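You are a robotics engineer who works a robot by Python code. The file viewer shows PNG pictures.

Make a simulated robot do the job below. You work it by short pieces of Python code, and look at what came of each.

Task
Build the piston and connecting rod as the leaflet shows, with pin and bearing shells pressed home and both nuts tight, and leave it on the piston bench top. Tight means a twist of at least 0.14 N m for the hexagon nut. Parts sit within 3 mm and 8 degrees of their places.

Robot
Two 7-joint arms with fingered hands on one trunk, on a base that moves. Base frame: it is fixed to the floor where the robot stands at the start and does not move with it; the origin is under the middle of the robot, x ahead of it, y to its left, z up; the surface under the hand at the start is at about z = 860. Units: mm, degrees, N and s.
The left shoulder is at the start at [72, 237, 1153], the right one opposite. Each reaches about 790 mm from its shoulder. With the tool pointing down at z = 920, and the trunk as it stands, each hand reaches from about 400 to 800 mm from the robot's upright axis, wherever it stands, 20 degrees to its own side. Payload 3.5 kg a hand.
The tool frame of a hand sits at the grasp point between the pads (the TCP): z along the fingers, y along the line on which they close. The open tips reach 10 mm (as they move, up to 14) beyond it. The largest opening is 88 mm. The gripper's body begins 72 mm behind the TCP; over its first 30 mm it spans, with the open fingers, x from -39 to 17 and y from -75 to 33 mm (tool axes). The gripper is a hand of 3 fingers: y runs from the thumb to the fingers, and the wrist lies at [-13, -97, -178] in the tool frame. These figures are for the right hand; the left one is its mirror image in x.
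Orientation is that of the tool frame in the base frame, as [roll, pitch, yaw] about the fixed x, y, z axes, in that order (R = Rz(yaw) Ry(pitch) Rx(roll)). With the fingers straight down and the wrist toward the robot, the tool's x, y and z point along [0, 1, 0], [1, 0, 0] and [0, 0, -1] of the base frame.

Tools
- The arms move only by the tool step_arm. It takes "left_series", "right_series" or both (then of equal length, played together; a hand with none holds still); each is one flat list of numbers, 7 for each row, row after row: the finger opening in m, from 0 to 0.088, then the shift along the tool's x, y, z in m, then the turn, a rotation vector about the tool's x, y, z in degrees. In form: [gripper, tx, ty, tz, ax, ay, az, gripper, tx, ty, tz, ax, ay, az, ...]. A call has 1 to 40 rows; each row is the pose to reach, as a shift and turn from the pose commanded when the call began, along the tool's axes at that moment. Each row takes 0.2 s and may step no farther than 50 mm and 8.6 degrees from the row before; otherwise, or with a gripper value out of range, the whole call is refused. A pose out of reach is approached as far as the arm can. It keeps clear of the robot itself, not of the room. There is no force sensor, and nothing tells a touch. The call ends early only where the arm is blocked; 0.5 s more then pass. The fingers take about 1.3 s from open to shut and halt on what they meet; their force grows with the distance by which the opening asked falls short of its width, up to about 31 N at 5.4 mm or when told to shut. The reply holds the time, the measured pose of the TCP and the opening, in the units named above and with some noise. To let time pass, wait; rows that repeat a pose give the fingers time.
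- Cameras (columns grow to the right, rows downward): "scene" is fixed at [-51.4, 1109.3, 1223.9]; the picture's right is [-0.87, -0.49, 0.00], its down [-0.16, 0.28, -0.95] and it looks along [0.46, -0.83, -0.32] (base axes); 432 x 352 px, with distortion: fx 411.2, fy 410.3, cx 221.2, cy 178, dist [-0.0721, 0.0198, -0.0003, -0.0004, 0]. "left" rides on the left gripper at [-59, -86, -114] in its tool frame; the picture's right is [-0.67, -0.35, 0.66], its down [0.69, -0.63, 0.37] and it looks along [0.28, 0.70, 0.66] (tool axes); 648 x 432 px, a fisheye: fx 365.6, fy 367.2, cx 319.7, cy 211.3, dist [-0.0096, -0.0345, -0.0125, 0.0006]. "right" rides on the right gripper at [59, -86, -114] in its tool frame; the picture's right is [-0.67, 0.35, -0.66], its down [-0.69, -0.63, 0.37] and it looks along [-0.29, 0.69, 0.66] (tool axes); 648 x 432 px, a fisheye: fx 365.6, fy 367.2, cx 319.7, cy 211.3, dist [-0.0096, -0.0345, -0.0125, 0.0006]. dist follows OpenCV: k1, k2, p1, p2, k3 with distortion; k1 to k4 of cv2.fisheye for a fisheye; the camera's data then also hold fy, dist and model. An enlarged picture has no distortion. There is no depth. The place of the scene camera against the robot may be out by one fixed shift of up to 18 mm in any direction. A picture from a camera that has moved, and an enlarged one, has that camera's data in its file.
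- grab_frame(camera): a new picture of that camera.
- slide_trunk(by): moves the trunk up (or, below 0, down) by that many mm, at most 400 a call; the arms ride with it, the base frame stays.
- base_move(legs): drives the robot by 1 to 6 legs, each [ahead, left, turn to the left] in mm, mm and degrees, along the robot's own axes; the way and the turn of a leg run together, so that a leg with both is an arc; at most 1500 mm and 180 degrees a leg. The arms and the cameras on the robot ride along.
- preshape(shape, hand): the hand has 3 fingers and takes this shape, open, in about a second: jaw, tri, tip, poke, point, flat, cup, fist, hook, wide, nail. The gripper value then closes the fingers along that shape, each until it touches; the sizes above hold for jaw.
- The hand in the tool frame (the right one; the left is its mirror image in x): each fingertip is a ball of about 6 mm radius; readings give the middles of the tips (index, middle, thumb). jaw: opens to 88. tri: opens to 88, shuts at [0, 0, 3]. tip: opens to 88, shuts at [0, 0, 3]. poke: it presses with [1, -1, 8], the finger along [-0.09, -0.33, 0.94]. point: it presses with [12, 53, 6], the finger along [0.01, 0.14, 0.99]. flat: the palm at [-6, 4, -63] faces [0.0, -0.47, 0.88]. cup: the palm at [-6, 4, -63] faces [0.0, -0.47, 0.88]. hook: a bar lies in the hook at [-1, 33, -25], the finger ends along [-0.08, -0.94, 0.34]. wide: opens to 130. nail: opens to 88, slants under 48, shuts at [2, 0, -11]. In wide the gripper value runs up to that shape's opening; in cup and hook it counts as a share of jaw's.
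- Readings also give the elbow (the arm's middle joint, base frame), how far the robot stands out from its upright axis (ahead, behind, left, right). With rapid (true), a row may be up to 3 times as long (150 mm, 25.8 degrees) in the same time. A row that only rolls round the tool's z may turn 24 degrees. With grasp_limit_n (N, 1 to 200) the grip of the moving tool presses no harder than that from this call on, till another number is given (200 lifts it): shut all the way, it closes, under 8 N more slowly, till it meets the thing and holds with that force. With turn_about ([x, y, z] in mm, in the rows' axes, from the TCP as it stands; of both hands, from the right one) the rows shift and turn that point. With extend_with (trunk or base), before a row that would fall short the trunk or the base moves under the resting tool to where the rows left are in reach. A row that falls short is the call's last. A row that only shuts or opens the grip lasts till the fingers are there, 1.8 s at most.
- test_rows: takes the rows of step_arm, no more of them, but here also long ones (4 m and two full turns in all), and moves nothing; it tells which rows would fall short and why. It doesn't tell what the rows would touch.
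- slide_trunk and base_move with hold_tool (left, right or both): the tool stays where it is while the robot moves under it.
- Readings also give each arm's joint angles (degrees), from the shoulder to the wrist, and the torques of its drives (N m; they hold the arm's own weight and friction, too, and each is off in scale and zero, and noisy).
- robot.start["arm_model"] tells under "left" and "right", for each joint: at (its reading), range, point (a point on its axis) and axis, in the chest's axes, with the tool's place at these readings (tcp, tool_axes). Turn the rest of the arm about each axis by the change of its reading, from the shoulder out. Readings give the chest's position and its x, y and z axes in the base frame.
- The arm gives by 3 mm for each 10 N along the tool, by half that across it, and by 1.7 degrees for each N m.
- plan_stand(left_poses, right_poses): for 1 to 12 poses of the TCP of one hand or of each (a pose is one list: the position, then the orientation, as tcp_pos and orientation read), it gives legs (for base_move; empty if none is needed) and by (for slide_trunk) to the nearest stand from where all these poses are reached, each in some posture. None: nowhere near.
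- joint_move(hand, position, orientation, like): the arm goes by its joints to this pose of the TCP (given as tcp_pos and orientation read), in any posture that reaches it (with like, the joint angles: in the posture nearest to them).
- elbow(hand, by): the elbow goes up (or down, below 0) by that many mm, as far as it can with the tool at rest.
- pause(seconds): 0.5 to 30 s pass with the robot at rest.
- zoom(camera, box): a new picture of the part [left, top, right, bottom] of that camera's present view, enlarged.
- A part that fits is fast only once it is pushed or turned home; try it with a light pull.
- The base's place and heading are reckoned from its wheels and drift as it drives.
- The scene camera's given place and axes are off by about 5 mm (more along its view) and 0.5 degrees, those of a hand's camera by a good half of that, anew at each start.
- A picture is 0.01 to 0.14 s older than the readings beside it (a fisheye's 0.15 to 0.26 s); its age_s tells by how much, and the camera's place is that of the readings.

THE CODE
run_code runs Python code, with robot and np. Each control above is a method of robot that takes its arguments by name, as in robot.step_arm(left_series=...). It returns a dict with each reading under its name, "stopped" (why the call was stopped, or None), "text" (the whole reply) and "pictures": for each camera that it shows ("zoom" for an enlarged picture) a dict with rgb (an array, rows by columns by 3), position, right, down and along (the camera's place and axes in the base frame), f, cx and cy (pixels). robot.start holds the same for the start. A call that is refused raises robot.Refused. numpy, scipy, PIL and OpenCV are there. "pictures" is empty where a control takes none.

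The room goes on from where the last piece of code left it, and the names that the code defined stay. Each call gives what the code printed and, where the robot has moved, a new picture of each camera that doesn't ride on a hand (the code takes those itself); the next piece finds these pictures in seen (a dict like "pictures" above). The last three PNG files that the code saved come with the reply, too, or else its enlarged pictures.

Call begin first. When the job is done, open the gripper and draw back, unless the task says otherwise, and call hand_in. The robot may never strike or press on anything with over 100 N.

Request:
begin()

```text
The code runs in /workdir/runs/start0.
t: 0.0
left_tcp_pos: [479.1, 302.7, 1114.4]
left_orientation: [-179.9, 0.1, 90.1]
left_opening: 87.6
left_shape: jaw
left_fingertips: [[-4.3, 49.6, 2.7], [9.1, 49.6, 3.2], [0.7, -50.2, 0.7]]
left_joint angles: [67.2, 88.2, -30.8, 119.0, 111.0, -100.9, 80.3]
left_joint torques: [7.61, 6.72, 5.05, -0.07, -0.47, -0.04, -0.03]
left_elbow: [191.7, 510.5, 1199.9]
right_tcp_pos: [452.5, -71.8, 1173.3]
right_orientation: [-179.9, 0.0, 90.0]
right_opening: 87.4
right_shape: jaw
right_fingertips: [[5.1, 48.9, 1.9], [-8.8, 50.0, 2.8], [-0.4, -50.6, 1.0]]
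right_joint angles: [125.6, 60.5, -78.8, 115.4, -123.7, 103.0, -128.7]
right_joint torques: [10.11, 2.2, 4.97, -2.97, -0.33, -0.2, 0.03]
right_elbow: [288.5, -367.6, 1335.4]
trunk travel left (down, up): [-225.0, 230.0]
robot x, y, heading: [2.4, -2.0, -0.1]
stands out: [544.0, 230.0, 578.0, 426.0]
chest position: [15.1, 2.6, 1148.7]
chest axes: [[0.9898, -0.0001, -0.1426], [0.0, 1.0, -0.0008], [0.1426, 0.0008, 0.9898]]
at 0 s; pictures: scene
```

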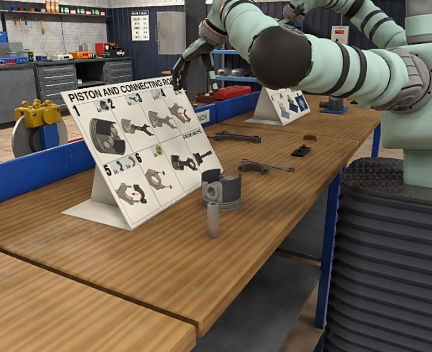

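```python
from PIL import Image
import json
print(robot.start.keys())
print(robot.start['arm_model'])
def save(p,name):
    Image.fromarray(np.asarray(p['rgb']).astype(np.uint8)).save(name)
r=robot.zoom(camera='scene',box=[55,70,225,235]); save(r['pictures']['zoom'],'a.png'); print(r['pictures']['zoom']['rgb'].shape, {k:v for k,v in r['pictures']['zoom'].items() if k!='rgb'})
r=robot.grab_frame(camera='left'); save(r['pictures']['left'],'b.png');print({k:v for k,v in r['pictures']['left'].items() if k!='rgb'})
r=robot.grab_frame(camera='right'); save(r['pictures']['right'],'c.png')
```

```text
dict_keys(['stopped', 'text', 't', 'left_tcp_pos', 'left_orientation', 'left_opening', 'left_shape', 'left_fingertips', 'left_joint angles', 'left_joint torques', 'left_elbow', 'right_tcp_pos', 'right_orientation', 'right_opening', 'right_shape', 'right_fingertips', 'right_joint angles', 'right_joint torques', 'right_elbow', 'trunk travel left (down, up)', 'robot x, y, heading', 'stands out', 'chest position', 'chest axes', 'pictures', 'arm_model'])
{'left': {'at': [67.18, 88.17, -30.8, 118.96, 111.02, -100.89, 80.33], 'range': [[-66.0, 170.0], [-23.0, 147.0], [-147.0, 147.0], [2.0, 144.0], [-164.0, 164.0], [-164.0, 164.0], [-172.0, 172.0]], 'point': [[36.5, 172.0, 1.0], [54.8, 235.8, 12.7], [81.9, 320.8, 27.2], [167.6, 509.2, 76.3], [235.0, 459.5, 123.1], [339.1, 313.5, 198.1], [378.2, 313.6, 159.4]], 'axis': [[0.001, -0.9551, -0.2963], [0.3853, -0.2731, 0.8815], [-0.2998, -0.9404, -0.1603], [0.5523, -0.0341, -0.8329], [-0.5354, 0.7513, -0.3858], [-0.9558, -0.1464, -0.255], [-0.7108, -0.001, 0.7034]], 'slides': [False, False, False, False, False, False, False], 'tcp': [460.6, 301.0, 36.1], 'tool_axes': [[-0.001, 1.0, 0.0003], [0.9895, 0.0009, 0.1443], [0.1443, 0.0005, -0.9895]]},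 'right': {'at': [125.61, 60.48, -78.78, 115.37, -123.75, 102.98, -128.74], 'range': [[-66.0, 170.0], [-23.0, 147.0], [-147.0, 147.0], [2.0, 144.0], [-164.0, 164.0], [-164.0, 164.0], [-172.0, 172.0]], 'point': [[36.5, -174.0, 0.7], [52.6, -232.1, 30.8], [105.9, -280.0, 85.8], [242.8, -367.4, 223.3], [276.2, -280.2, 245.3], [303.0, -87.7, 250.2], [342.1, -87.6, 211.5]], 'axis': [[-0.0007, -0.9556, 0.2947], [0.5846, -0.2395, -0.7752], [0.5901, -0.5302, 0.6088], [-0.6817, 0.0768, 0.7276], [0.138, 0.9901, 0.0248], [-0.1203, 0.5428, -0.8312], [0.7104, 0.0012, -0.7038]], 'slides': [False, False, False, False, False, False, False], 'tcp': [424.5, -74.8, 88.1], 'tool_axes': [[-0.0006, 1.0, 0.0012], [0.9896, 0.0004, 0.1438], [0.1438, 0.0012, -0.9896]]}}
(349, 432, 3) {'position': array([ -51.4, 1109.3, 1223.9]), 'right': array([-0.8721, -0.4893,  0.    ]), 'down': array([-0.1583,  0.2821, -0.9462]), 'along': array([ 0.463 , -0.8252, -0.3235]), 'f': 856.4, 'cx': 387.7, 'cy': 228.8, 'age_s': 0.034}
{'position': array([ 394.1,  243.9, 1227.4]), 'right': array([-0.3485, -0.671 , -0.6544]), 'down': array([-0.6305,  0.6844, -0.3661]), 'along': array([ 0.6936,  0.285 , -0.6616]), 'f': 365.6, 'cx': 319.7, 'cy': 211.3, 'fy': 367.2, 'dist': array([-0.0096, -0.0345, -0.0125,  0.0006]), 'model': 'fisheye', 'age_s': 0.244}
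at 0 s; pictures: a.png, b.png, c.png
```

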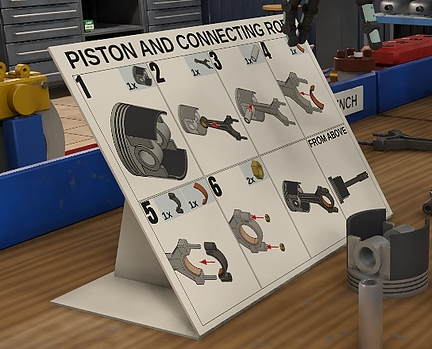

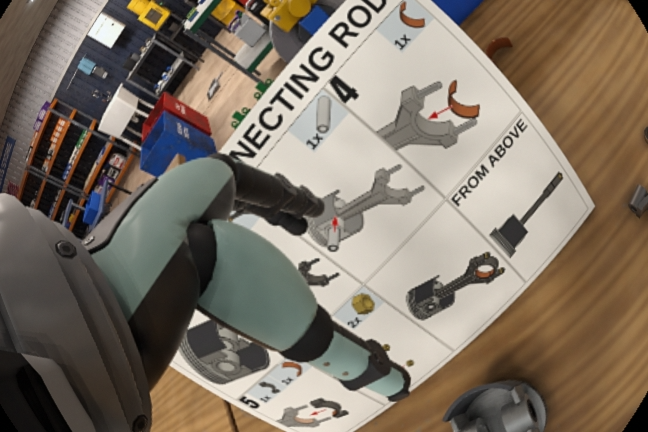

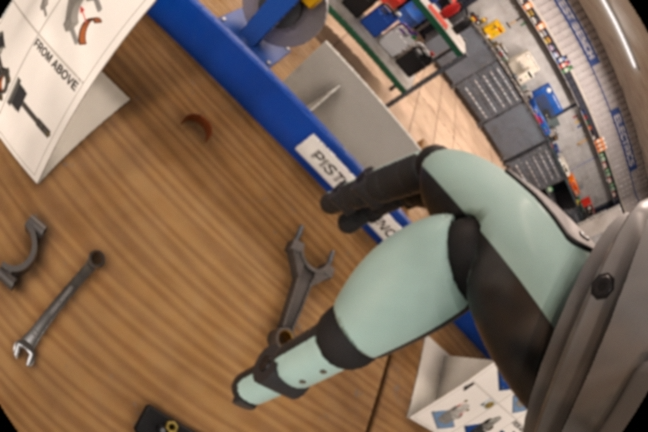

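```python
import cv2
def zoom(cam,box,name,scale=1):
    r=robot.zoom(camera=cam,box=box); p=r['pictures']['zoom']
    im=Image.fromarray(np.asarray(p['rgb']).astype(np.uint8))
    if scale!=1: im=im.resize((int(im.width*scale),int(im.height*scale)),Image.LANCZOS)
    im.save(name); return p
p=zoom('left',[280,0,600,220],'a.png',1.5)
p=zoom('left',[300,140,600,340],'b.png',1.5)
p=zoom('scene',[190,90,350,220],'c.png',2)
```

```text
at 0 s; pictures: a.png, b.png, c.png
```

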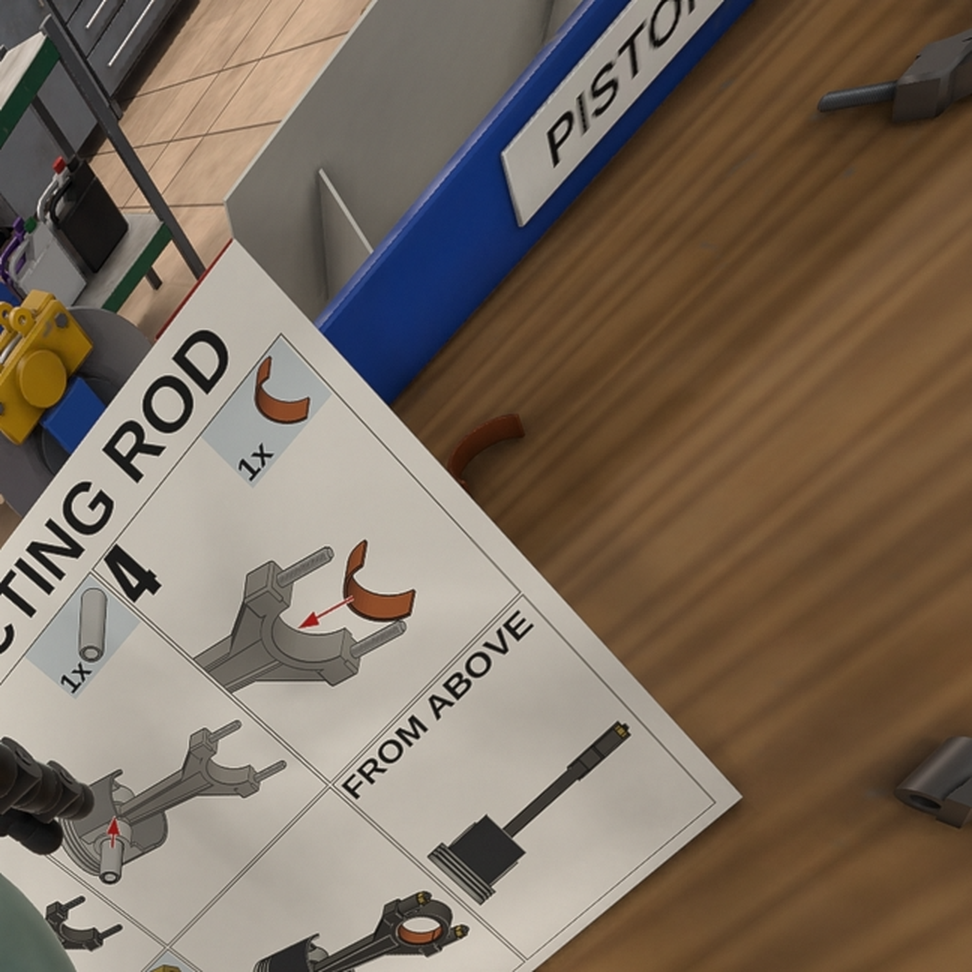

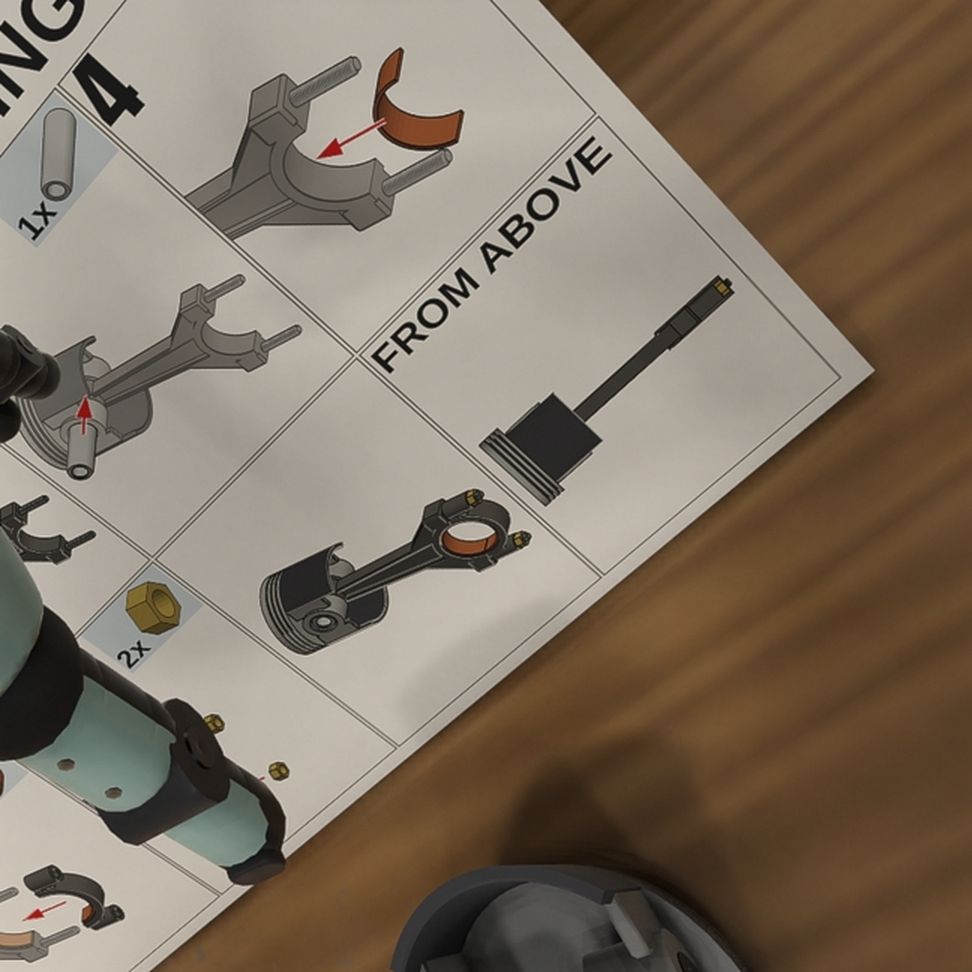

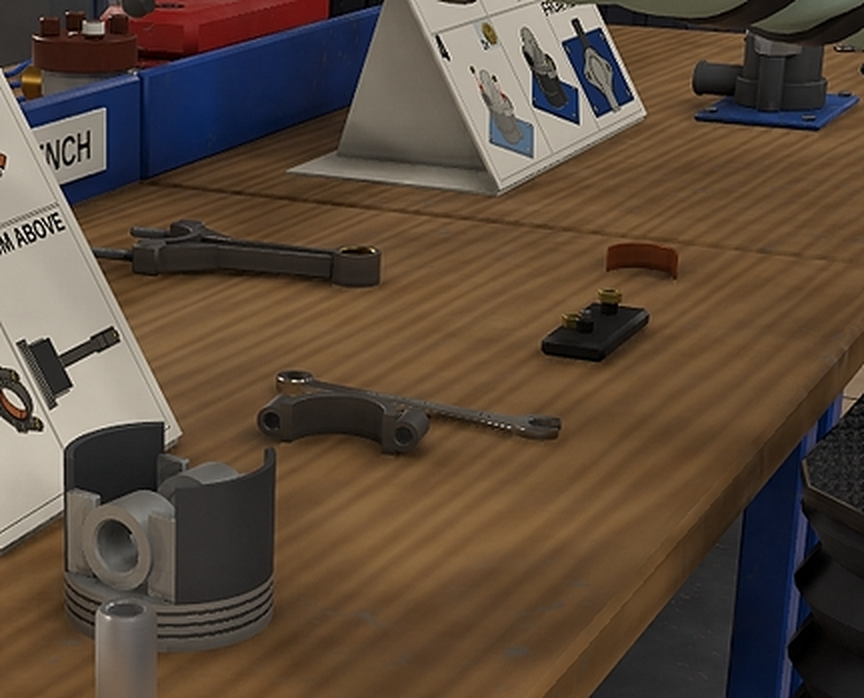

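```python
p=zoom('scene',[75,90,147,150],'a.png',2)
p=zoom('scene',[100,140,172,210],'b.png',2)
p=zoom('scene',[140,110,222,190],'c.png',2)
```

```text
at 0 s; pictures: a.png, b.png, c.png
```

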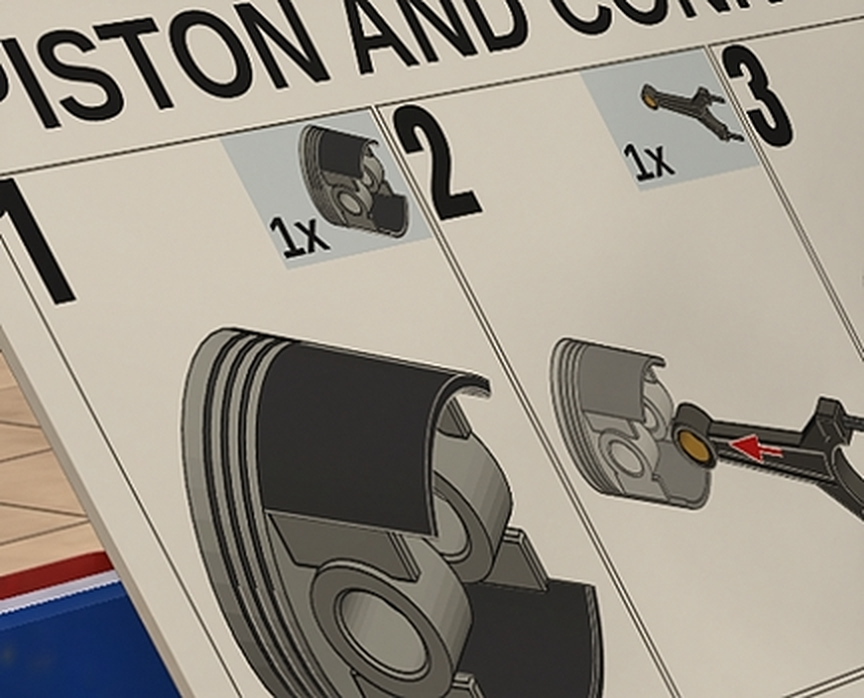

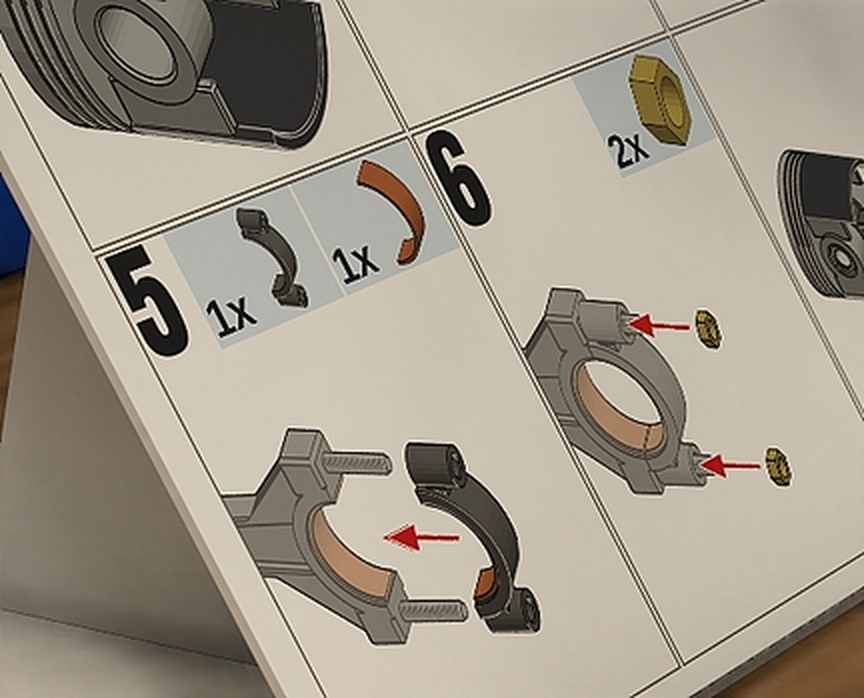

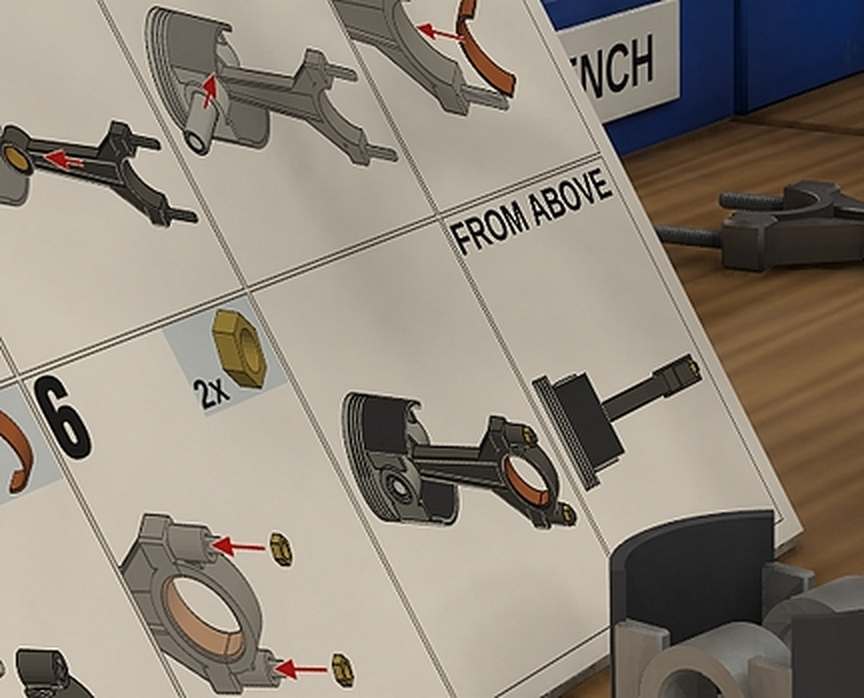

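```python
from scipy.spatial.transform import Rotation as Rot
from PIL import ImageDraw
np.set_printoptions(precision=2,suppress=True,linewidth=160)
ST=dict(robot.start)
def upd(r):
    for k,v in r.items():
        if k not in('pictures',): ST[k]=v
    return r
def Rof(o): return Rot.from_euler('xyz',o,degrees=True).as_matrix()
def eul(R): return Rot.from_matrix(R).as_euler('xyz',degrees=True)
def pose(h): return np.array(ST[h+'_tcp_pos'],float),Rof(ST[h+'_orientation'])
def ray(p,u,v):
    x=(u-p['cx'])/p['f']; y=(v-p['cy'])/p.get('fy',p['f'])
    if p.get('model')=='fisheye':
        q=cv2.fisheye.undistortPoints(np.array([[[x,y]]],float),np.eye(3),np.array(p['dist'],float))[0,0]; x,y=q
    elif 'dist' in p and p['dist'] is not None:
        q=cv2.undistortPoints(np.array([[[x,y]]],float),np.eye(3),np.array(p['dist'],float))[0,0]; x,y=q
    d=np.array(p['right'])*x+np.array(p['down'])*y+np.array(p['along'])
    return np.array(p['position'],float),d/np.linalg.norm(d)
def onz(p,u,v,z):
    o,d=ray(p,u,v); return o+d*(z-o[2])/d[2]
def proj(p,X):
    X=np.atleast_2d(np.array(X,float))-np.array(p['position'])
    c=np.stack([X@p['right'],X@p['down'],X@p['along']],1)
    x=c[:,0]/c[:,2];y=c[:,1]/c[:,2]
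    if p.get('model')=='fisheye':
        rr=np.hypot(c[:,0],c[:,1]); th=np.arctan2(rr,c[:,2]); k=p['dist']
        td=th*(1+k[0]*th**2+k[1]*th**4+k[2]*th**6+k[3]*th**8)
        x=td*c[:,0]/np.maximum(rr,1e-9);y=td*c[:,1]/np.maximum(rr,1e-9)
    elif 'dist' in p and p['dist'] is not None:
        k=p['dist'];r2=x*x+y*y;s=1+k[0]*r2+k[1]*r2**2+k[4]*r2**3
        x,y=x*s+2*k[2]*x*y+k[3]*(r2+2*x*x),y*s+k[2]*(r2+2*y*y)+2*k[3]*x*y
    return np.stack([x*p['f']+p['cx'],y*p.get('fy',p['f'])+p['cy']],1)
def tri(rays):
    A=np.zeros((3,3));b=np.zeros(3)
    for o,d in rays:
        M=np.eye(3)-np.outer(d,d);A+=M;b+=M@o
    X=np.linalg.solve(A,b)
    return X,[float(np.linalg.norm((np.eye(3)-np.outer(d,d))@(X-o))) for o,d in rays]
def grab(cam,name=None):
    r=robot.grab_frame(camera=cam); p=r['pictures'][cam]; upd(r)
    if name: save(p,name)
    return p
pr=grab('right'); pl=grab('left'); ps=grab('scene')
print({k:v for k,v in ps.items() if k!='rgb'})
for n,uv in dict(shell=(198,125),rodbig=(312,265),rodsmall=(283,335),cap=(25,250),ring=(97,258),open=(25,352),nut=(172,425)).items():
    print(n,onz(pr,*uv,865))
for n,uv in dict(piston=(221,203),pin=(213,235),cap=(253,170),shell=(309,141),nuts=(300,153),rods=(256,142),leaf1=(130,228),leaf2=(222,173),leafback=(63,213)).items():
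    print(n,onz(ps,*uv,860))
p=zoom('right',[0,180,200,380],'a.png',1.3)
p=zoom('right',[230,200,390,380],'b.png',1.3)
print({k:v for k,v in p.items() if k!='rgb'}, p['rgb'].shape)
p=zoom('scene',[185,160,257,245],'c.png',2)
```

```text
{'position': array([ -51.4, 1109.3, 1223.9]), 'right': array([-0.87, -0.49,  0.  ]), 'down': array([-0.16,  0.28, -0.95]), 'along': array([ 0.46, -0.83, -0.32]), 'f': 411.2, 'cx': 221.2, 'cy': 178.0, 'fy': 410.3, 'dist': array([-0.07,  0.02, -0.  , -0.  ,  0.  ]), 'model': 'radial', 'age_s': 0.034}
shell [748.4   50.64 865.  ]
rodbig [ 709.32 -228.99  865.  ]
rodsmall [ 580.02 -238.11  865.  ]
cap [430.91  89.55 865.  ]
ring [491.69  17.97 865.  ]
open [342.13  19.58 865.  ]
nut [ 388.23 -163.79  865.  ]
piston [381.81 338.13 860.  ]
pin [315.09 488.73 860.  ]
cap [424.12  73.15 860.  ]
shell [ 392.83 -352.79  860.  ]
nuts [ 366.39 -173.39  860.  ]
rods [ 558.67 -240.12  860.  ]
leaf1 [476.95 544.69 860.  ]
leaf2 [488.94 141.62 860.  ]
leafback [656.79 560.83 860.  ]
{'position': array([ 367.1,  -14.1, 1287.3]), 'right': array([ 0.35, -0.67,  0.65]), 'down': array([-0.63, -0.69, -0.36]), 'along': array([ 0.69, -0.28, -0.66]), 'f': 1198.7, 'cx': 360.3, 'cy': 37.3, 'age_s': 0.19} (648, 648, 3)
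at 0 s; pictures: a.png, b.png, c.png
```

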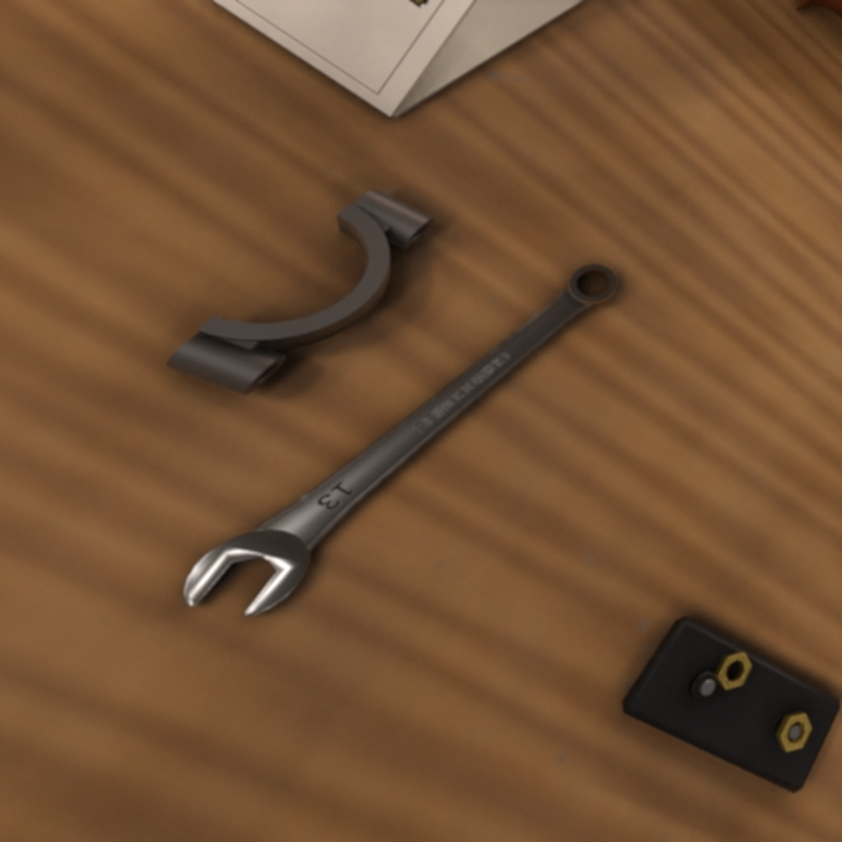

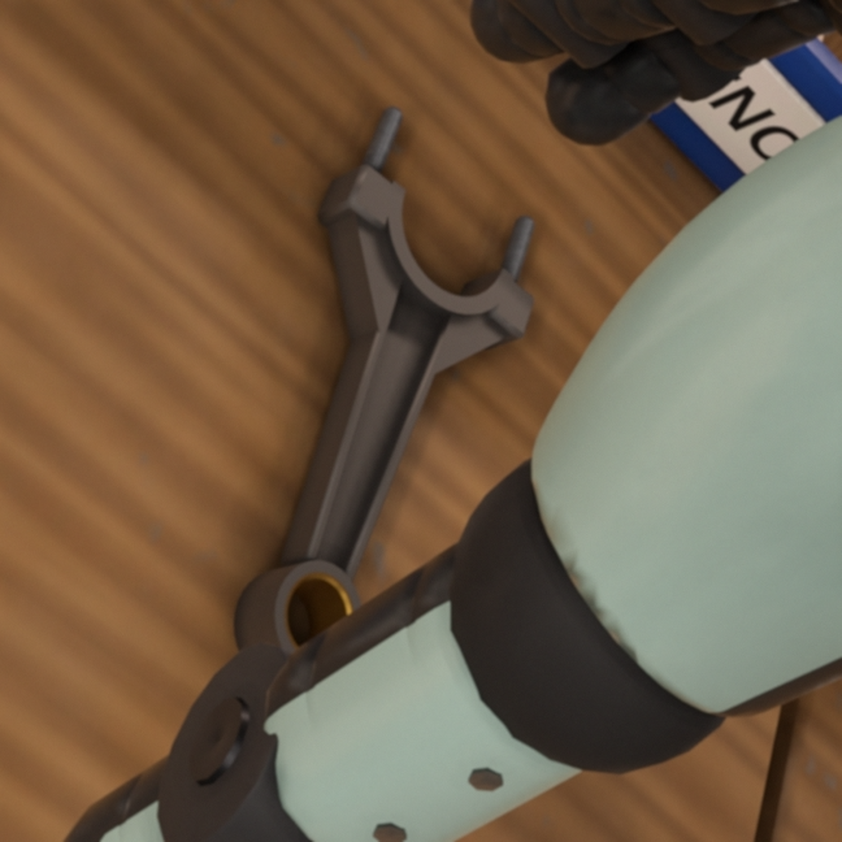

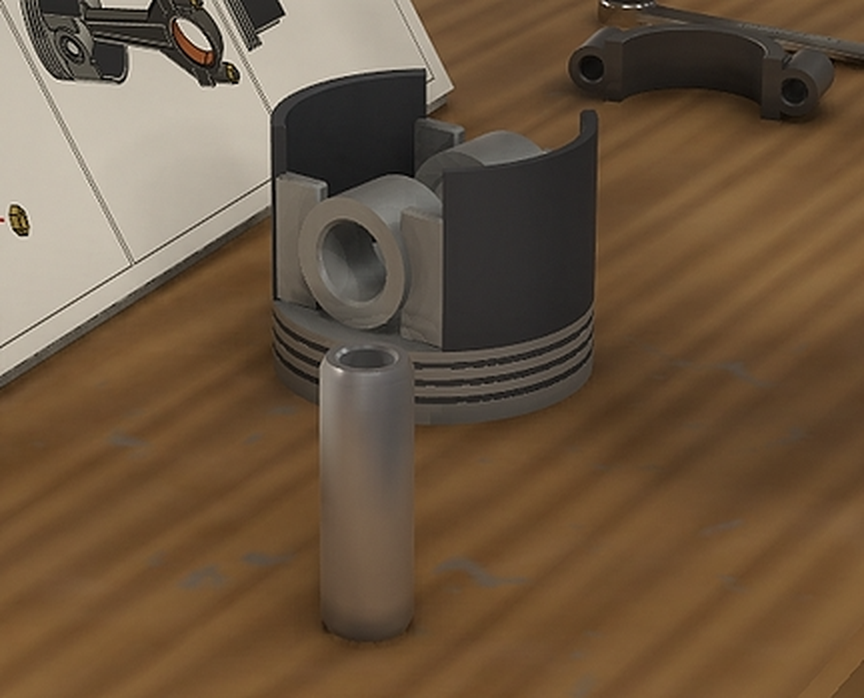

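```python
p=zoom('scene',[272,130,330,170],'a.png',2)
p=zoom('right',[130,380,210,432],'b.png',1.3)
p=zoom('right',[160,90,240,160],'c.png',1.3)
```

```text
at 0 s; pictures: a.png, b.png, c.png
```

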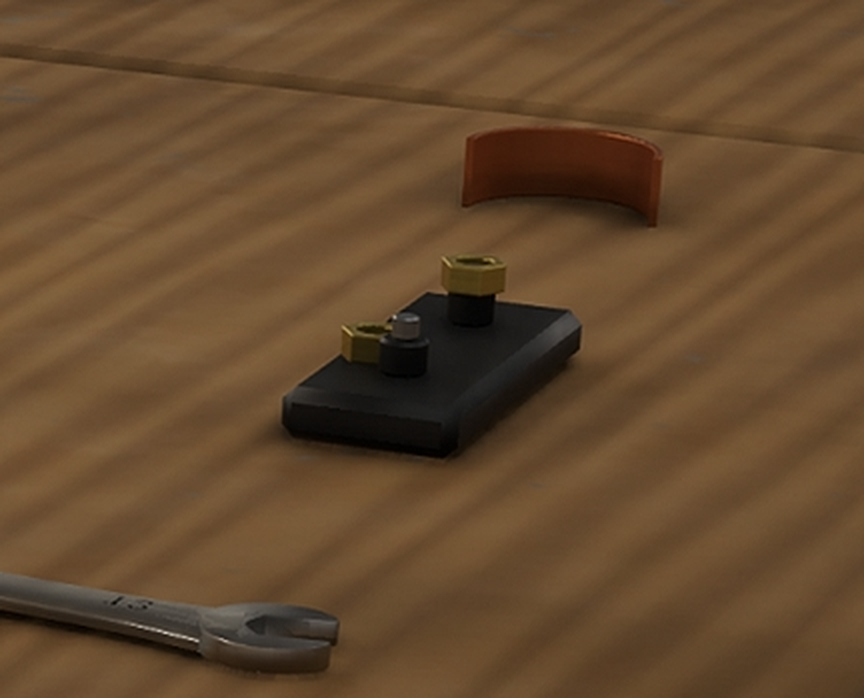

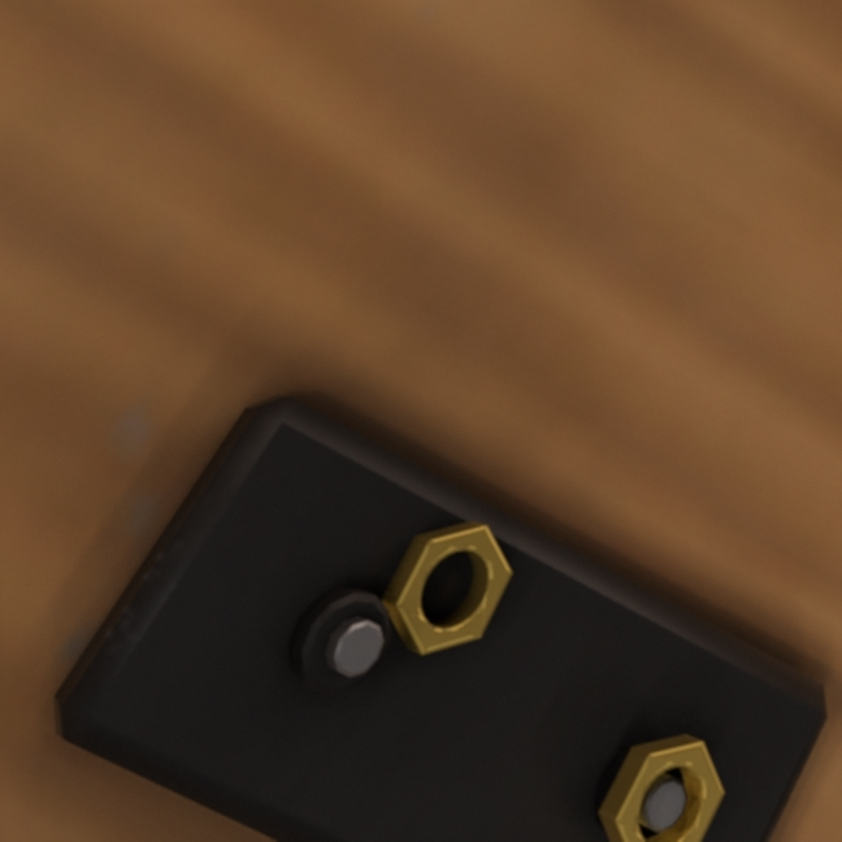

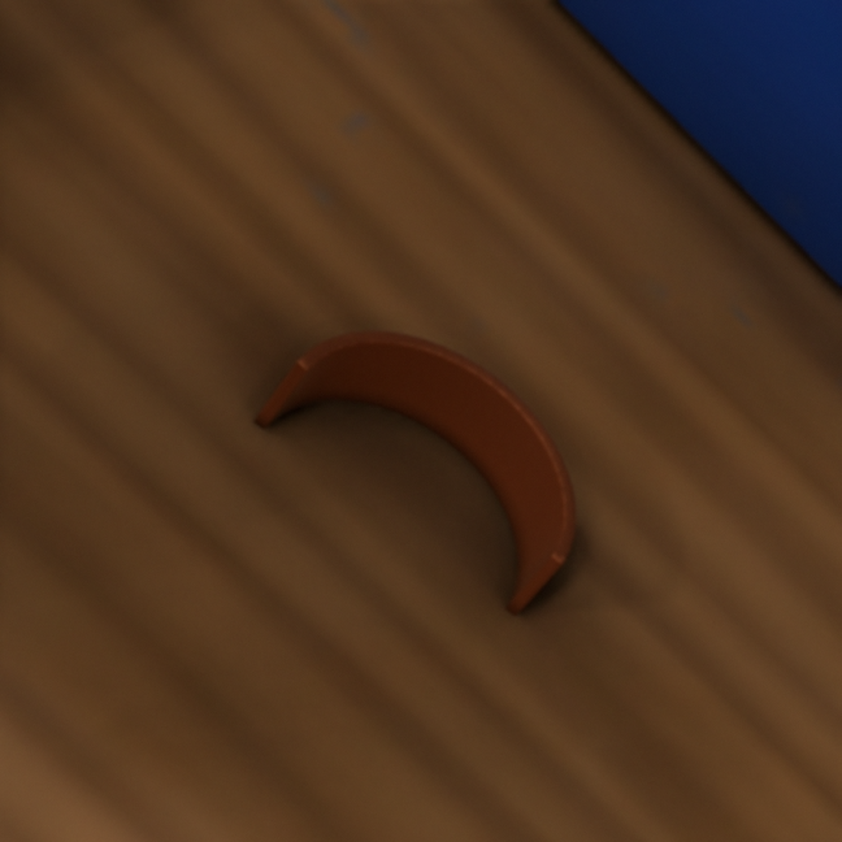

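```python
import time, os
t0=time.time(); r=robot.grab_frame(camera='right'); print(time.time()-t0, r.keys()); print(r['text'])
P=[]
for i in range(5):
    t0=time.time(); r=robot.pause(seconds=0.5); upd(r); P.append(r['right_tcp_pos']+r['right_orientation']+r['left_tcp_pos']+r['left_orientation'])
print(time.time()-t0)
print(np.array(P)); print(r['text'])
for i in range(3):
    p=grab('right'); print(repr(p['position']), [float(x) for x in p['along']])
print(os.cpu_count())
```

```text
2.1178882122039795 dict_keys(['stopped', 'text', 'taken', 'pictures'])
taken
0.5499880313873291
[[ 451.   -72.3 1172.8 -179.8    0.1   90.   478.7  301.9 1114.6 -179.9    0.1   90.1]
 [ 451.1  -72.2 1172.8 -179.8    0.1   90.   478.8  301.8 1114.5 -179.9    0.1   90.1]
 [ 451.1  -72.3 1172.8 -179.8    0.1   90.   478.8  301.8 1114.5 -179.9    0.1   90.1]
 [ 451.1  -72.3 1172.8 -179.8    0.1   90.   478.8  301.8 1114.5 -179.9    0.1   90.1]
 [ 451.1  -72.3 1172.8 -179.8    0.1   90.   478.8  301.8 1114.5 -179.9    0.1   90.1]]
t: 2.5
left_tcp_pos: [478.8, 301.8, 1114.5]
left_orientation: [-179.9, 0.1, 90.1]
left_opening: 87.6
left_shape: jaw
left_fingertips: [[-4.3, 49.6, 2.7], [9.1, 49.6, 3.2], [0.7, -50.2, 0.7]]
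left_joint angles: [67.2, 88.2, -30.8, 119.0, 111.2, -100.9, 80.4]
left_joint torques: [7.62, 6.68, 4.93, -0.19, -0.45, -0.04, -0.03]
left_elbow: [190.8, 508.4, 1200.0]
right_tcp_pos: [451.1, -72.3, 1172.8]
right_orientation: [-179.8, 0.1, 90.0]
right_opening: 87.4
right_shape: jaw
right_fingertips: [[5.1, 48.9, 1.9], [-8.8, 50.0, 2.8], [-0.4, -50.6, 1.0]]
right_joint angles: [125.6, 60.5, -78.8, 115.4, -123.7, 103.0, -128.7]
right_joint torques: [10.14, 2.35, 5.27, -2.97, -0.34, -0.2, -0.01]
right_elbow: [288.5, -367.6, 1335.4]
trunk travel left (down, up): [-225.0, 230.0]
robot x, y, heading: [2.4, -2.0, -0.1]
stands out: [543.0, 230.0, 578.0, 426.0]
chest position: [15.0, 2.6, 1148.7]
chest axes: [[0.9898, -0.0001, -0.1426], [0.0, 1.0, -0.0008], [0.1426, 0.0008, 0.9898]]
array([ 366.7,  -13.9, 1286.9]) [0.6917, -0.2855, -0.6634]
array([ 366.7,  -13.9, 1286.9]) [0.6917, -0.2855, -0.6634]
array([ 366.7,  -13.9, 1286.9]) [0.6917, -0.2855, -0.6634]
2
at 3 s; pictures: scene
```

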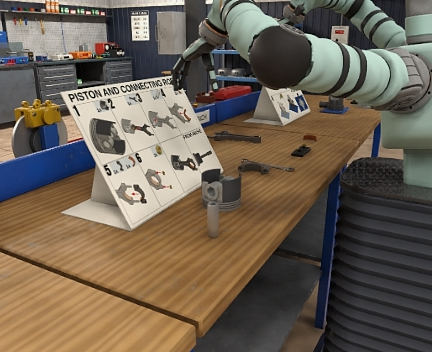

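```python
CMD={h:pose(h) for h in('left','right')}
GR={'left':0.088,'right':0.088}
def sync(h=None):
    for k in ([h] if h else ['left','right']): CMD[k]=pose(k)
def interp(p0,R0,p1,R1,step,astep,about=None,n=None):
    a=np.zeros(3) if about is None else np.array(about,float)
    rv=Rot.from_matrix(R0.T@R1).as_rotvec(); ang=np.degrees(np.linalg.norm(rv))
    q0=p0+R0@a;q1=p1+R1@a
    L=np.linalg.norm(q1-q0)+np.linalg.norm(a)*np.radians(ang)
    if n is None: n=max(1,int(np.ceil(max(L/step,ang/astep)-1e-6)))
    out=[]
    for i in range(1,n+1):
        s=i/n;R=R0@Rot.from_rotvec(rv*s).as_matrix()
        out.append((q0+(q1-q0)*s-R@a,R))
    return out
def rows_of(h,wps,grips):
    p0,R0=CMD[h];o=[]
    for (p,R),g in zip(wps,grips):
        o+=[float(g)]+[float(x) for x in R0.T@(p-p0)/1000]+[float(x) for x in Rot.from_matrix(R0.T@R).as_rotvec(degrees=True)]
    return o
def brief(h):
    return f"{h}: {ST[h+'_tcp_pos']} {ST[h+'_orientation']} open {ST[h+'_opening']} q {ST[h+'_joint angles']}"
def play(W,G=None,quiet=False,**kw):
    """W: dict hand-> list of (p,R); G: dict hand-> list of grips"""
    n=len(next(iter(W.values())))
    G=G or {}
    G={h:(G[h] if h in G else [GR[h]]*n) for h in W}
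    for i in range(0,n,40):
        args={h+'_series':rows_of(h,W[h][i:i+40],G[h][i:i+40]) for h in W}
        r=upd(robot.step_arm(**args,**kw))
        for h in W:
            CMD[h]=W[h][i:i+40][-1]; GR[h]=G[h][i:i+40][-1]
        if r['stopped']:
            print('STOPPED',r['stopped']); print(r['text'][:600])
            for h in W: sync(h)
            return r
    if not quiet:
        for h in W: print(brief(h),'err',err(h))
    return r
def err(h):
    p,R=pose(h); return np.round(p-CMD[h][0],1),np.round(Rot.from_matrix(R@CMD[h][1].T).as_rotvec(degrees=True),1)
def move(h,p=None,R=None,g=None,step=25,astep=6,about=None,quiet=False,**kw):
    p0,R0=CMD[h]
    p=p0 if p is None else np.array(p,float); R=R0 if R is None else R
    w=interp(p0,R0,p,R,step,astep,about)
    return play({h:w},{h:[GR[h] if g is None else g/1000]*len(w)},quiet=quiet,**kw)
def rel(h,d,**kw): return move(h,CMD[h][0]+np.array(d,float),**kw)
def grip(h,g,n=1,**kw):
    return play({h:[CMD[h]]*n},{h:[g/1000]*n},**kw)
def test(h,poses):
    w=[];p0,R0=CMD[h]
    for p,R in poses:
        p=np.array(p,float); w+=interp(p0,R0,p,R,120,25); p0,R0=p,R
    r=robot.test_rows(**{h+'_series':rows_of(h,w,[GR[h]]*len(w))}); print(len(w),'rows:',r['text']); return r
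def Rz(a): return Rot.from_euler('z',a,degrees=True).as_matrix()
def Rx(a): return Rot.from_euler('x',a,degrees=True).as_matrix()
def Ry(a): return Rot.from_euler('y',a,degrees=True).as_matrix()
RD=np.array([[0,1,0],[1,0,0],[0,0,-1.]]).T
def down(yaw=0): return Rz(yaw)@RD
def Rzy(z,y):
    z=np.array(z,float);z/=np.linalg.norm(z);y=np.array(y,float);y=y-z*(y@z);y/=np.linalg.norm(y)
    return np.stack([np.cross(y,z),y,z],1)
r=test('right',[([520,-200,1000],down(0))]); print(r.keys())
r=test('right',[([520,-200,1000],down(0)),([520,-200,1000],down(90)),([520,-200,1000],down(170))])
r=test('right',[([520,-200,1000],down(0)),([520,-200,1000],down(-90)),([520,-200,1000],down(-170))])
```

```text
2 rows: every row is in reach
right fingertips at the last pose, as now bent (base frame): [[569.0, -196.0, 999.0], [570.0, -210.0, 998.0], [470.0, -201.0, 1000.0]]
dict_keys(['stopped', 'text', 'every row is in reach', 'right fingertips at the last pose, as now bent (base frame)', 'pictures'])
10 rows: right hand would fall short: row 4, 5, 6, 7, 8, 9, 10 (row 4: joint 7 at its end (1 is at the shoulder); short by 0.0 mm and 7.0 degrees; another posture of the arm reaches the last pose; with extend_with the robot looks for a place from which the rows are in reach)
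right fingertips at the last pose, as now bent (base frame): [[471.0, -198.0, 999.0], [472.0, -184.0, 998.0], [569.0, -210.0, 1000.0]]
10 rows: every row is in reach
right fingertips at the last pose, as now bent (base frame): [[472.0, -215.0, 999.0], [469.0, -201.0, 998.0], [569.0, -192.0, 1000.0]]
at 3 s; pictures: scene
```

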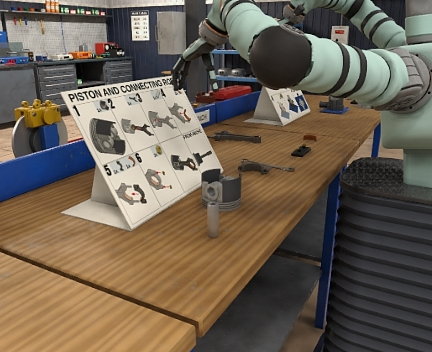

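```python
from scipy.optimize import least_squares
AM=robot.start['arm_model']
def chest(): return np.array(ST['chest position'],float),np.array(ST['chest axes'],float).T
def fk(h,q,ch=None,full=False):
    m=AM[h];c,C=ch or chest();R=C.copy();t=c.copy();pts=[];axs=[]
    for i in range(7):
        a=np.array(m['axis'][i]);a=a/np.linalg.norm(a);p=np.array(m['point'][i])
        pts.append(R@p+t);axs.append(R@a)
        Ri=Rot.from_rotvec(a*np.radians(q[i]-m['at'][i])).as_matrix()
        t=t+R@(p-Ri@p);R=R@Ri
    P=R@np.array(m['tcp'])+t;RR=R@np.array(m['tool_axes']).T
    return (P,RR,np.array(pts),np.array(axs)) if full else (P,RR)
def ik(h,p,R,q0,ch=None,it=60):
    rg=np.array(AM[h]['range']);q=np.array(q0,float);mid=rg.mean(1);half=(rg[:,1]-rg[:,0])/2
    for k in range(it):
        P,RR,pts,axs=fk(h,q,ch,True)
        e=np.r_[(p-P)/200,Rot.from_matrix(R@RR.T).as_rotvec()]
        J=np.vstack([np.cross(axs,P-pts).T/200,axs.T])
        Ji=J.T@np.linalg.inv(J@J.T+1e-3*np.eye(6))
        u=(q-mid)/half
        dq=Ji@e+(np.eye(7)-Ji@J)@(-0.3*u**5)*(k<it-10)
        m=np.abs(dq).max()
        if m>0.4:dq*=0.4/m
        q=np.clip(q+np.degrees(dq),rg[:,0]+2,rg[:,1]-2)
        if np.linalg.norm(e)<1e-3 and m<2e-3:break
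    return q,np.linalg.norm(e)
def iks(h,p,R,ch=None,N=14):
    rg=np.array(AM[h]['range']);out=[];rs=np.random.RandomState(0)
    for i in range(N):
        q0=np.array(ST[h+'_joint angles']) if i==0 else np.r_[rs.uniform(20,110),rs.uniform(20,90),rs.uniform(-60,60),rs.uniform(60,120),rs.uniform(-140,140,3)]
        q,e=ik(h,np.array(p,float),R,q0,ch)
        if e<5e-3 and not any(np.abs(q[4:]-o[4:]).max()<50 for o in out): out.append(q)
    for q in out:
        pts=fk(h,q,ch,True)[2]
        print('  ',h,np.round(q),'margin',round(float(np.minimum(q-rg[:,0],rg[:,1]-q).min())),'elbow',np.round(pts[3]),'wrist',np.round(pts[5]))
    if not out: print('   none')
    return out
for h in('left','right'): print(fk(h,ST[h+'_joint angles'])[0],pose(h)[0])
pl=zoom('left',[280,0,600,220],'a.png',1)
ps=zoom('scene',[55,70,225,235],'b.png',1)
print(tri([ray(pl,232/1.5,238/1.5),ray(ps,283,14)]))
print(tri([ray(pl,741/1.5,797/1.5),ray(ps,424,218)]))
print(onz(ps,196,336,860),onz(ps,50,303,860))
for yaw in(-120,-60,0,60,120):
    print(yaw);iks('right',[520,-100,1000],down(yaw))
os.remove('a.png');os.remove('b.png')
```

```text
[ 475.5   303.14 1118.47] [ 478.8  301.8 1114.5]
[ 447.51  -72.35 1175.12] [ 451.1  -72.3 1172.8]
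(array([ 645.4 ,  150.03, 1122.16]), [3.492272184685988, 3.4922721846857327])
(array([472.26, 128.36, 863.89]), [26.54408175265969, 26.544081752659523])
[474.27 549.08 860.  ] [660.44 563.81 860.  ]
-120
   right [ 121.   23. -118.   62. -101.  130.  -60.] margin 29 elbow [ 356. -193. 1269.] wrist [ 557.  -10. 1178.]
-60
   right [ 125.   36. -113.   95. -118.  103.  -75.] margin 34 elbow [ 341. -249. 1308.] wrist [ 461.  -22. 1178.]
0
   right [ 117.   56. -105.  114. -133.   71. -107.] margin 30 elbow [ 320. -357. 1289.] wrist [ 423. -113. 1178.]
   right [  51.  -15.    5.  112.   39. -149.   62.] margin 8 elbow [ 258. -125.  943.] wrist [ 423. -113. 1178.]
   right [ 51. -16.   6. 112.  96. 149. 119.] margin 7 elbow [ 257. -122.  943.] wrist [ 423. -113. 1178.]
60
   right [  77.   59.  -56.  102. -111.   72.  159.] margin 13 elbow [ 312. -418. 1140.] wrist [ 482. -190. 1178.]
   right [ 55.   4.   8. 101. 147. 158.  83.] margin 6 elbow [ 301. -220.  957.] wrist [ 482. -190. 1178.]
   right [ 64.  47. -35. 102. 105. -92.  24.] margin 42 elbow [ 313. -395. 1068.] wrist [ 482. -190. 1178.]
120
   right [ 94.  49. -77.  72. -77.  96.  70.] margin 68 elbow [ 351. -352. 1186.] wrist [ 579. -178. 1178.]
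   right [  78.   40.  -45.   71.  149. -118.  -32.] margin 15 elbow [ 352. -340. 1110.] wrist [ 579. -178. 1178.]
   right [ 124.   39. -136.   71. -153.  -81.  -89.] margin 11 elbow [ 340. -278. 1302.] wrist [ 579. -178. 1178.]
at 3 s; pictures: 034_zoom.png, 035_zoom.png
```

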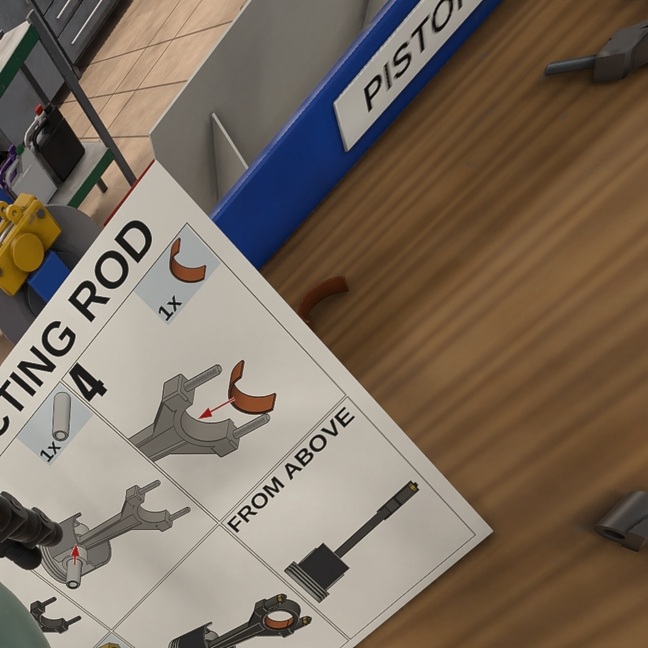

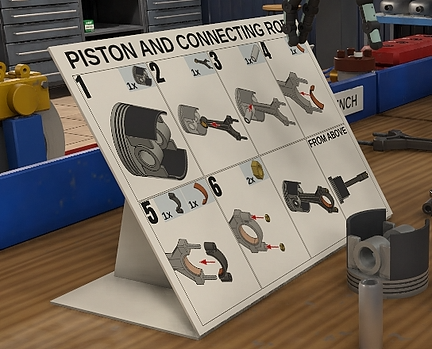

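```python
MOUNT={}
for h in('left','right'):
    p=grab(h);t,R=pose(h)
    MOUNT[h]=dict(t=R.T@(p['position']-t),R=R.T@np.stack([p['right'],p['down'],p['along']],1),intr={k:p[k] for k in('f','fy','cx','cy','dist','model')})
    print(MOUNT[h]['t'],MOUNT[h]['R'].T)
SC={k:v for k,v in grab('scene').items() if k!='rgb'}
CAL={c:np.zeros(6) for c in('left','right','scene')}   # shift (cam axes), rotvec deg (cam axes)
def corr(p,cal):
    q=dict(p);Rc=np.stack([p['right'],p['down'],p['along']],1)
    U,_,Vt=np.linalg.svd(Rc);Rc=U@Vt
    q['position']=np.array(p['position'])+Rc@cal[:3]
    R2=Rc@Rot.from_rotvec(np.radians(cal[3:6])).as_matrix()
    q['right'],q['down'],q['along']=R2.T
    return q
def camnow(cam):
    if cam=='scene': return SC
    t,R=pose(cam);m=MOUNT[cam];Rc=R@m['R']
    return dict(position=t+R@m['t'],right=Rc[:,0],down=Rc[:,1],along=Rc[:,2],**m['intr'])
def virt(p,X,size,N=720,up=(0,0,1)):
    o=np.array(p['position']);a=np.array(X,float)-o;D=np.linalg.norm(a);a/=D
    up=np.array(up,float)
    if abs(a@up)>0.97: up=np.array([1.,0,0])
    r=np.cross(a,up);r/=np.linalg.norm(r);d=np.cross(a,r)
    f=N*D/size
    v=dict(position=o,right=r,down=d,along=a,f=f,cx=(N-1)/2,cy=(N-1)/2)
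    Kv=np.array([[f,0,v['cx']],[0,f,v['cy']],[0,0,1]]);Kp=np.array([[p['f'],0,p['cx']],[0,p['f'],p['cy']],[0,0,1]])
    H=Kp@np.stack([p['right'],p['down'],p['along']])@np.stack([r,d,a],1)@np.linalg.inv(Kv)
    v['rgb']=cv2.warpPerspective(np.asarray(p['rgb']).astype(np.uint8),H,(N,N),flags=cv2.INTER_CUBIC|cv2.WARP_INVERSE_MAP)
    return v
def rawzoom(cam,X,size):
    c=corr(camnow(cam),CAL[cam]);X=np.array(X,float);D=np.linalg.norm(X-c['position'])
    uv=proj(c,X)[0];s=c['f']*size/D/2*1.1
    W,Hh=(432,352) if cam=='scene' else (648,432)
    s=max(s,12)
    b=[uv[0]-s,uv[1]-s,uv[0]+s,uv[1]+s]
    b=[int(round(max(0,b[0]))),int(round(max(0,b[1]))),int(round(min(W,b[2]))),int(round(min(Hh,b[3])))]
    if b[2]-b[0]<8 or b[3]-b[1]<8: raise Exception(f'not in view {cam} {uv}')
    p=robot.zoom(camera=cam,box=b)['pictures']['zoom'];p['cam']=cam
    if cam!='scene': p['tool']=pose(cam)
    return p
def view(cam,X,size,name=None,N=720,up=(0,0,1),gain=1.0):
    p=rawzoom(cam,X,size);v=virt(corr(p,CAL[cam]),X,size,N,up);v['raw']=p;v['cam']=cam
    if name: show(v,name,gain=gain)
    return v
def show(v,name,pts=None,lines=None,gain=1.0,ret=False):
    a=np.asarray(v['rgb']).astype(np.float32)
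    if gain!=1: a=255*(a/255)**(1/gain)
    a=np.ascontiguousarray(np.clip(a,0,255).astype(np.uint8))
    cols=[(0,255,0),(255,0,255),(0,255,255),(255,255,0),(255,60,60)]
    for i,L in enumerate(lines or []):
        col=cols[i%5]
        if isinstance(L,tuple): L,col=L[0],cols[L[1]]
        uv=proj(v,L);cv2.polylines(a,[np.round(uv*16).astype(np.int32)],False,col,1,cv2.LINE_AA,4)
    if pts is not None:
        for uv in proj(v,pts): cv2.drawMarker(a,tuple(int(round(x)) for x in uv),(255,0,0),cv2.MARKER_CROSS,11,1)
    if ret: return a
    Image.fromarray(a).save(name)
move('right',[480,-180,1060],down(0))
robot.pause(seconds=0.5)
p=grab('right','a.png')
v=view('right',[640,-230,870],260,'b.png',gain=1.3)
```

```text
[ -57.85  -85.4  -113.05] [[-0.67 -0.35  0.66]
 [ 0.69 -0.63  0.37]
 [ 0.28  0.69  0.66]]
[  58.2   -84.8  -113.91] [[-0.67  0.35 -0.65]
 [-0.69 -0.63  0.37]
 [-0.28  0.69  0.66]]
right: [478.7, -182.1, 1060.1] [179.9, -0.2, 90.1] open 87.5 q [107.1, 77.7, -83.5, 126.8, -133.2, 85.6, -126.6] err (array([-1.3, -2.1,  0.1]), array([ 0.2, -0.1,  0.1]))
at 5 s; pictures: scene, a.png, b.png
```

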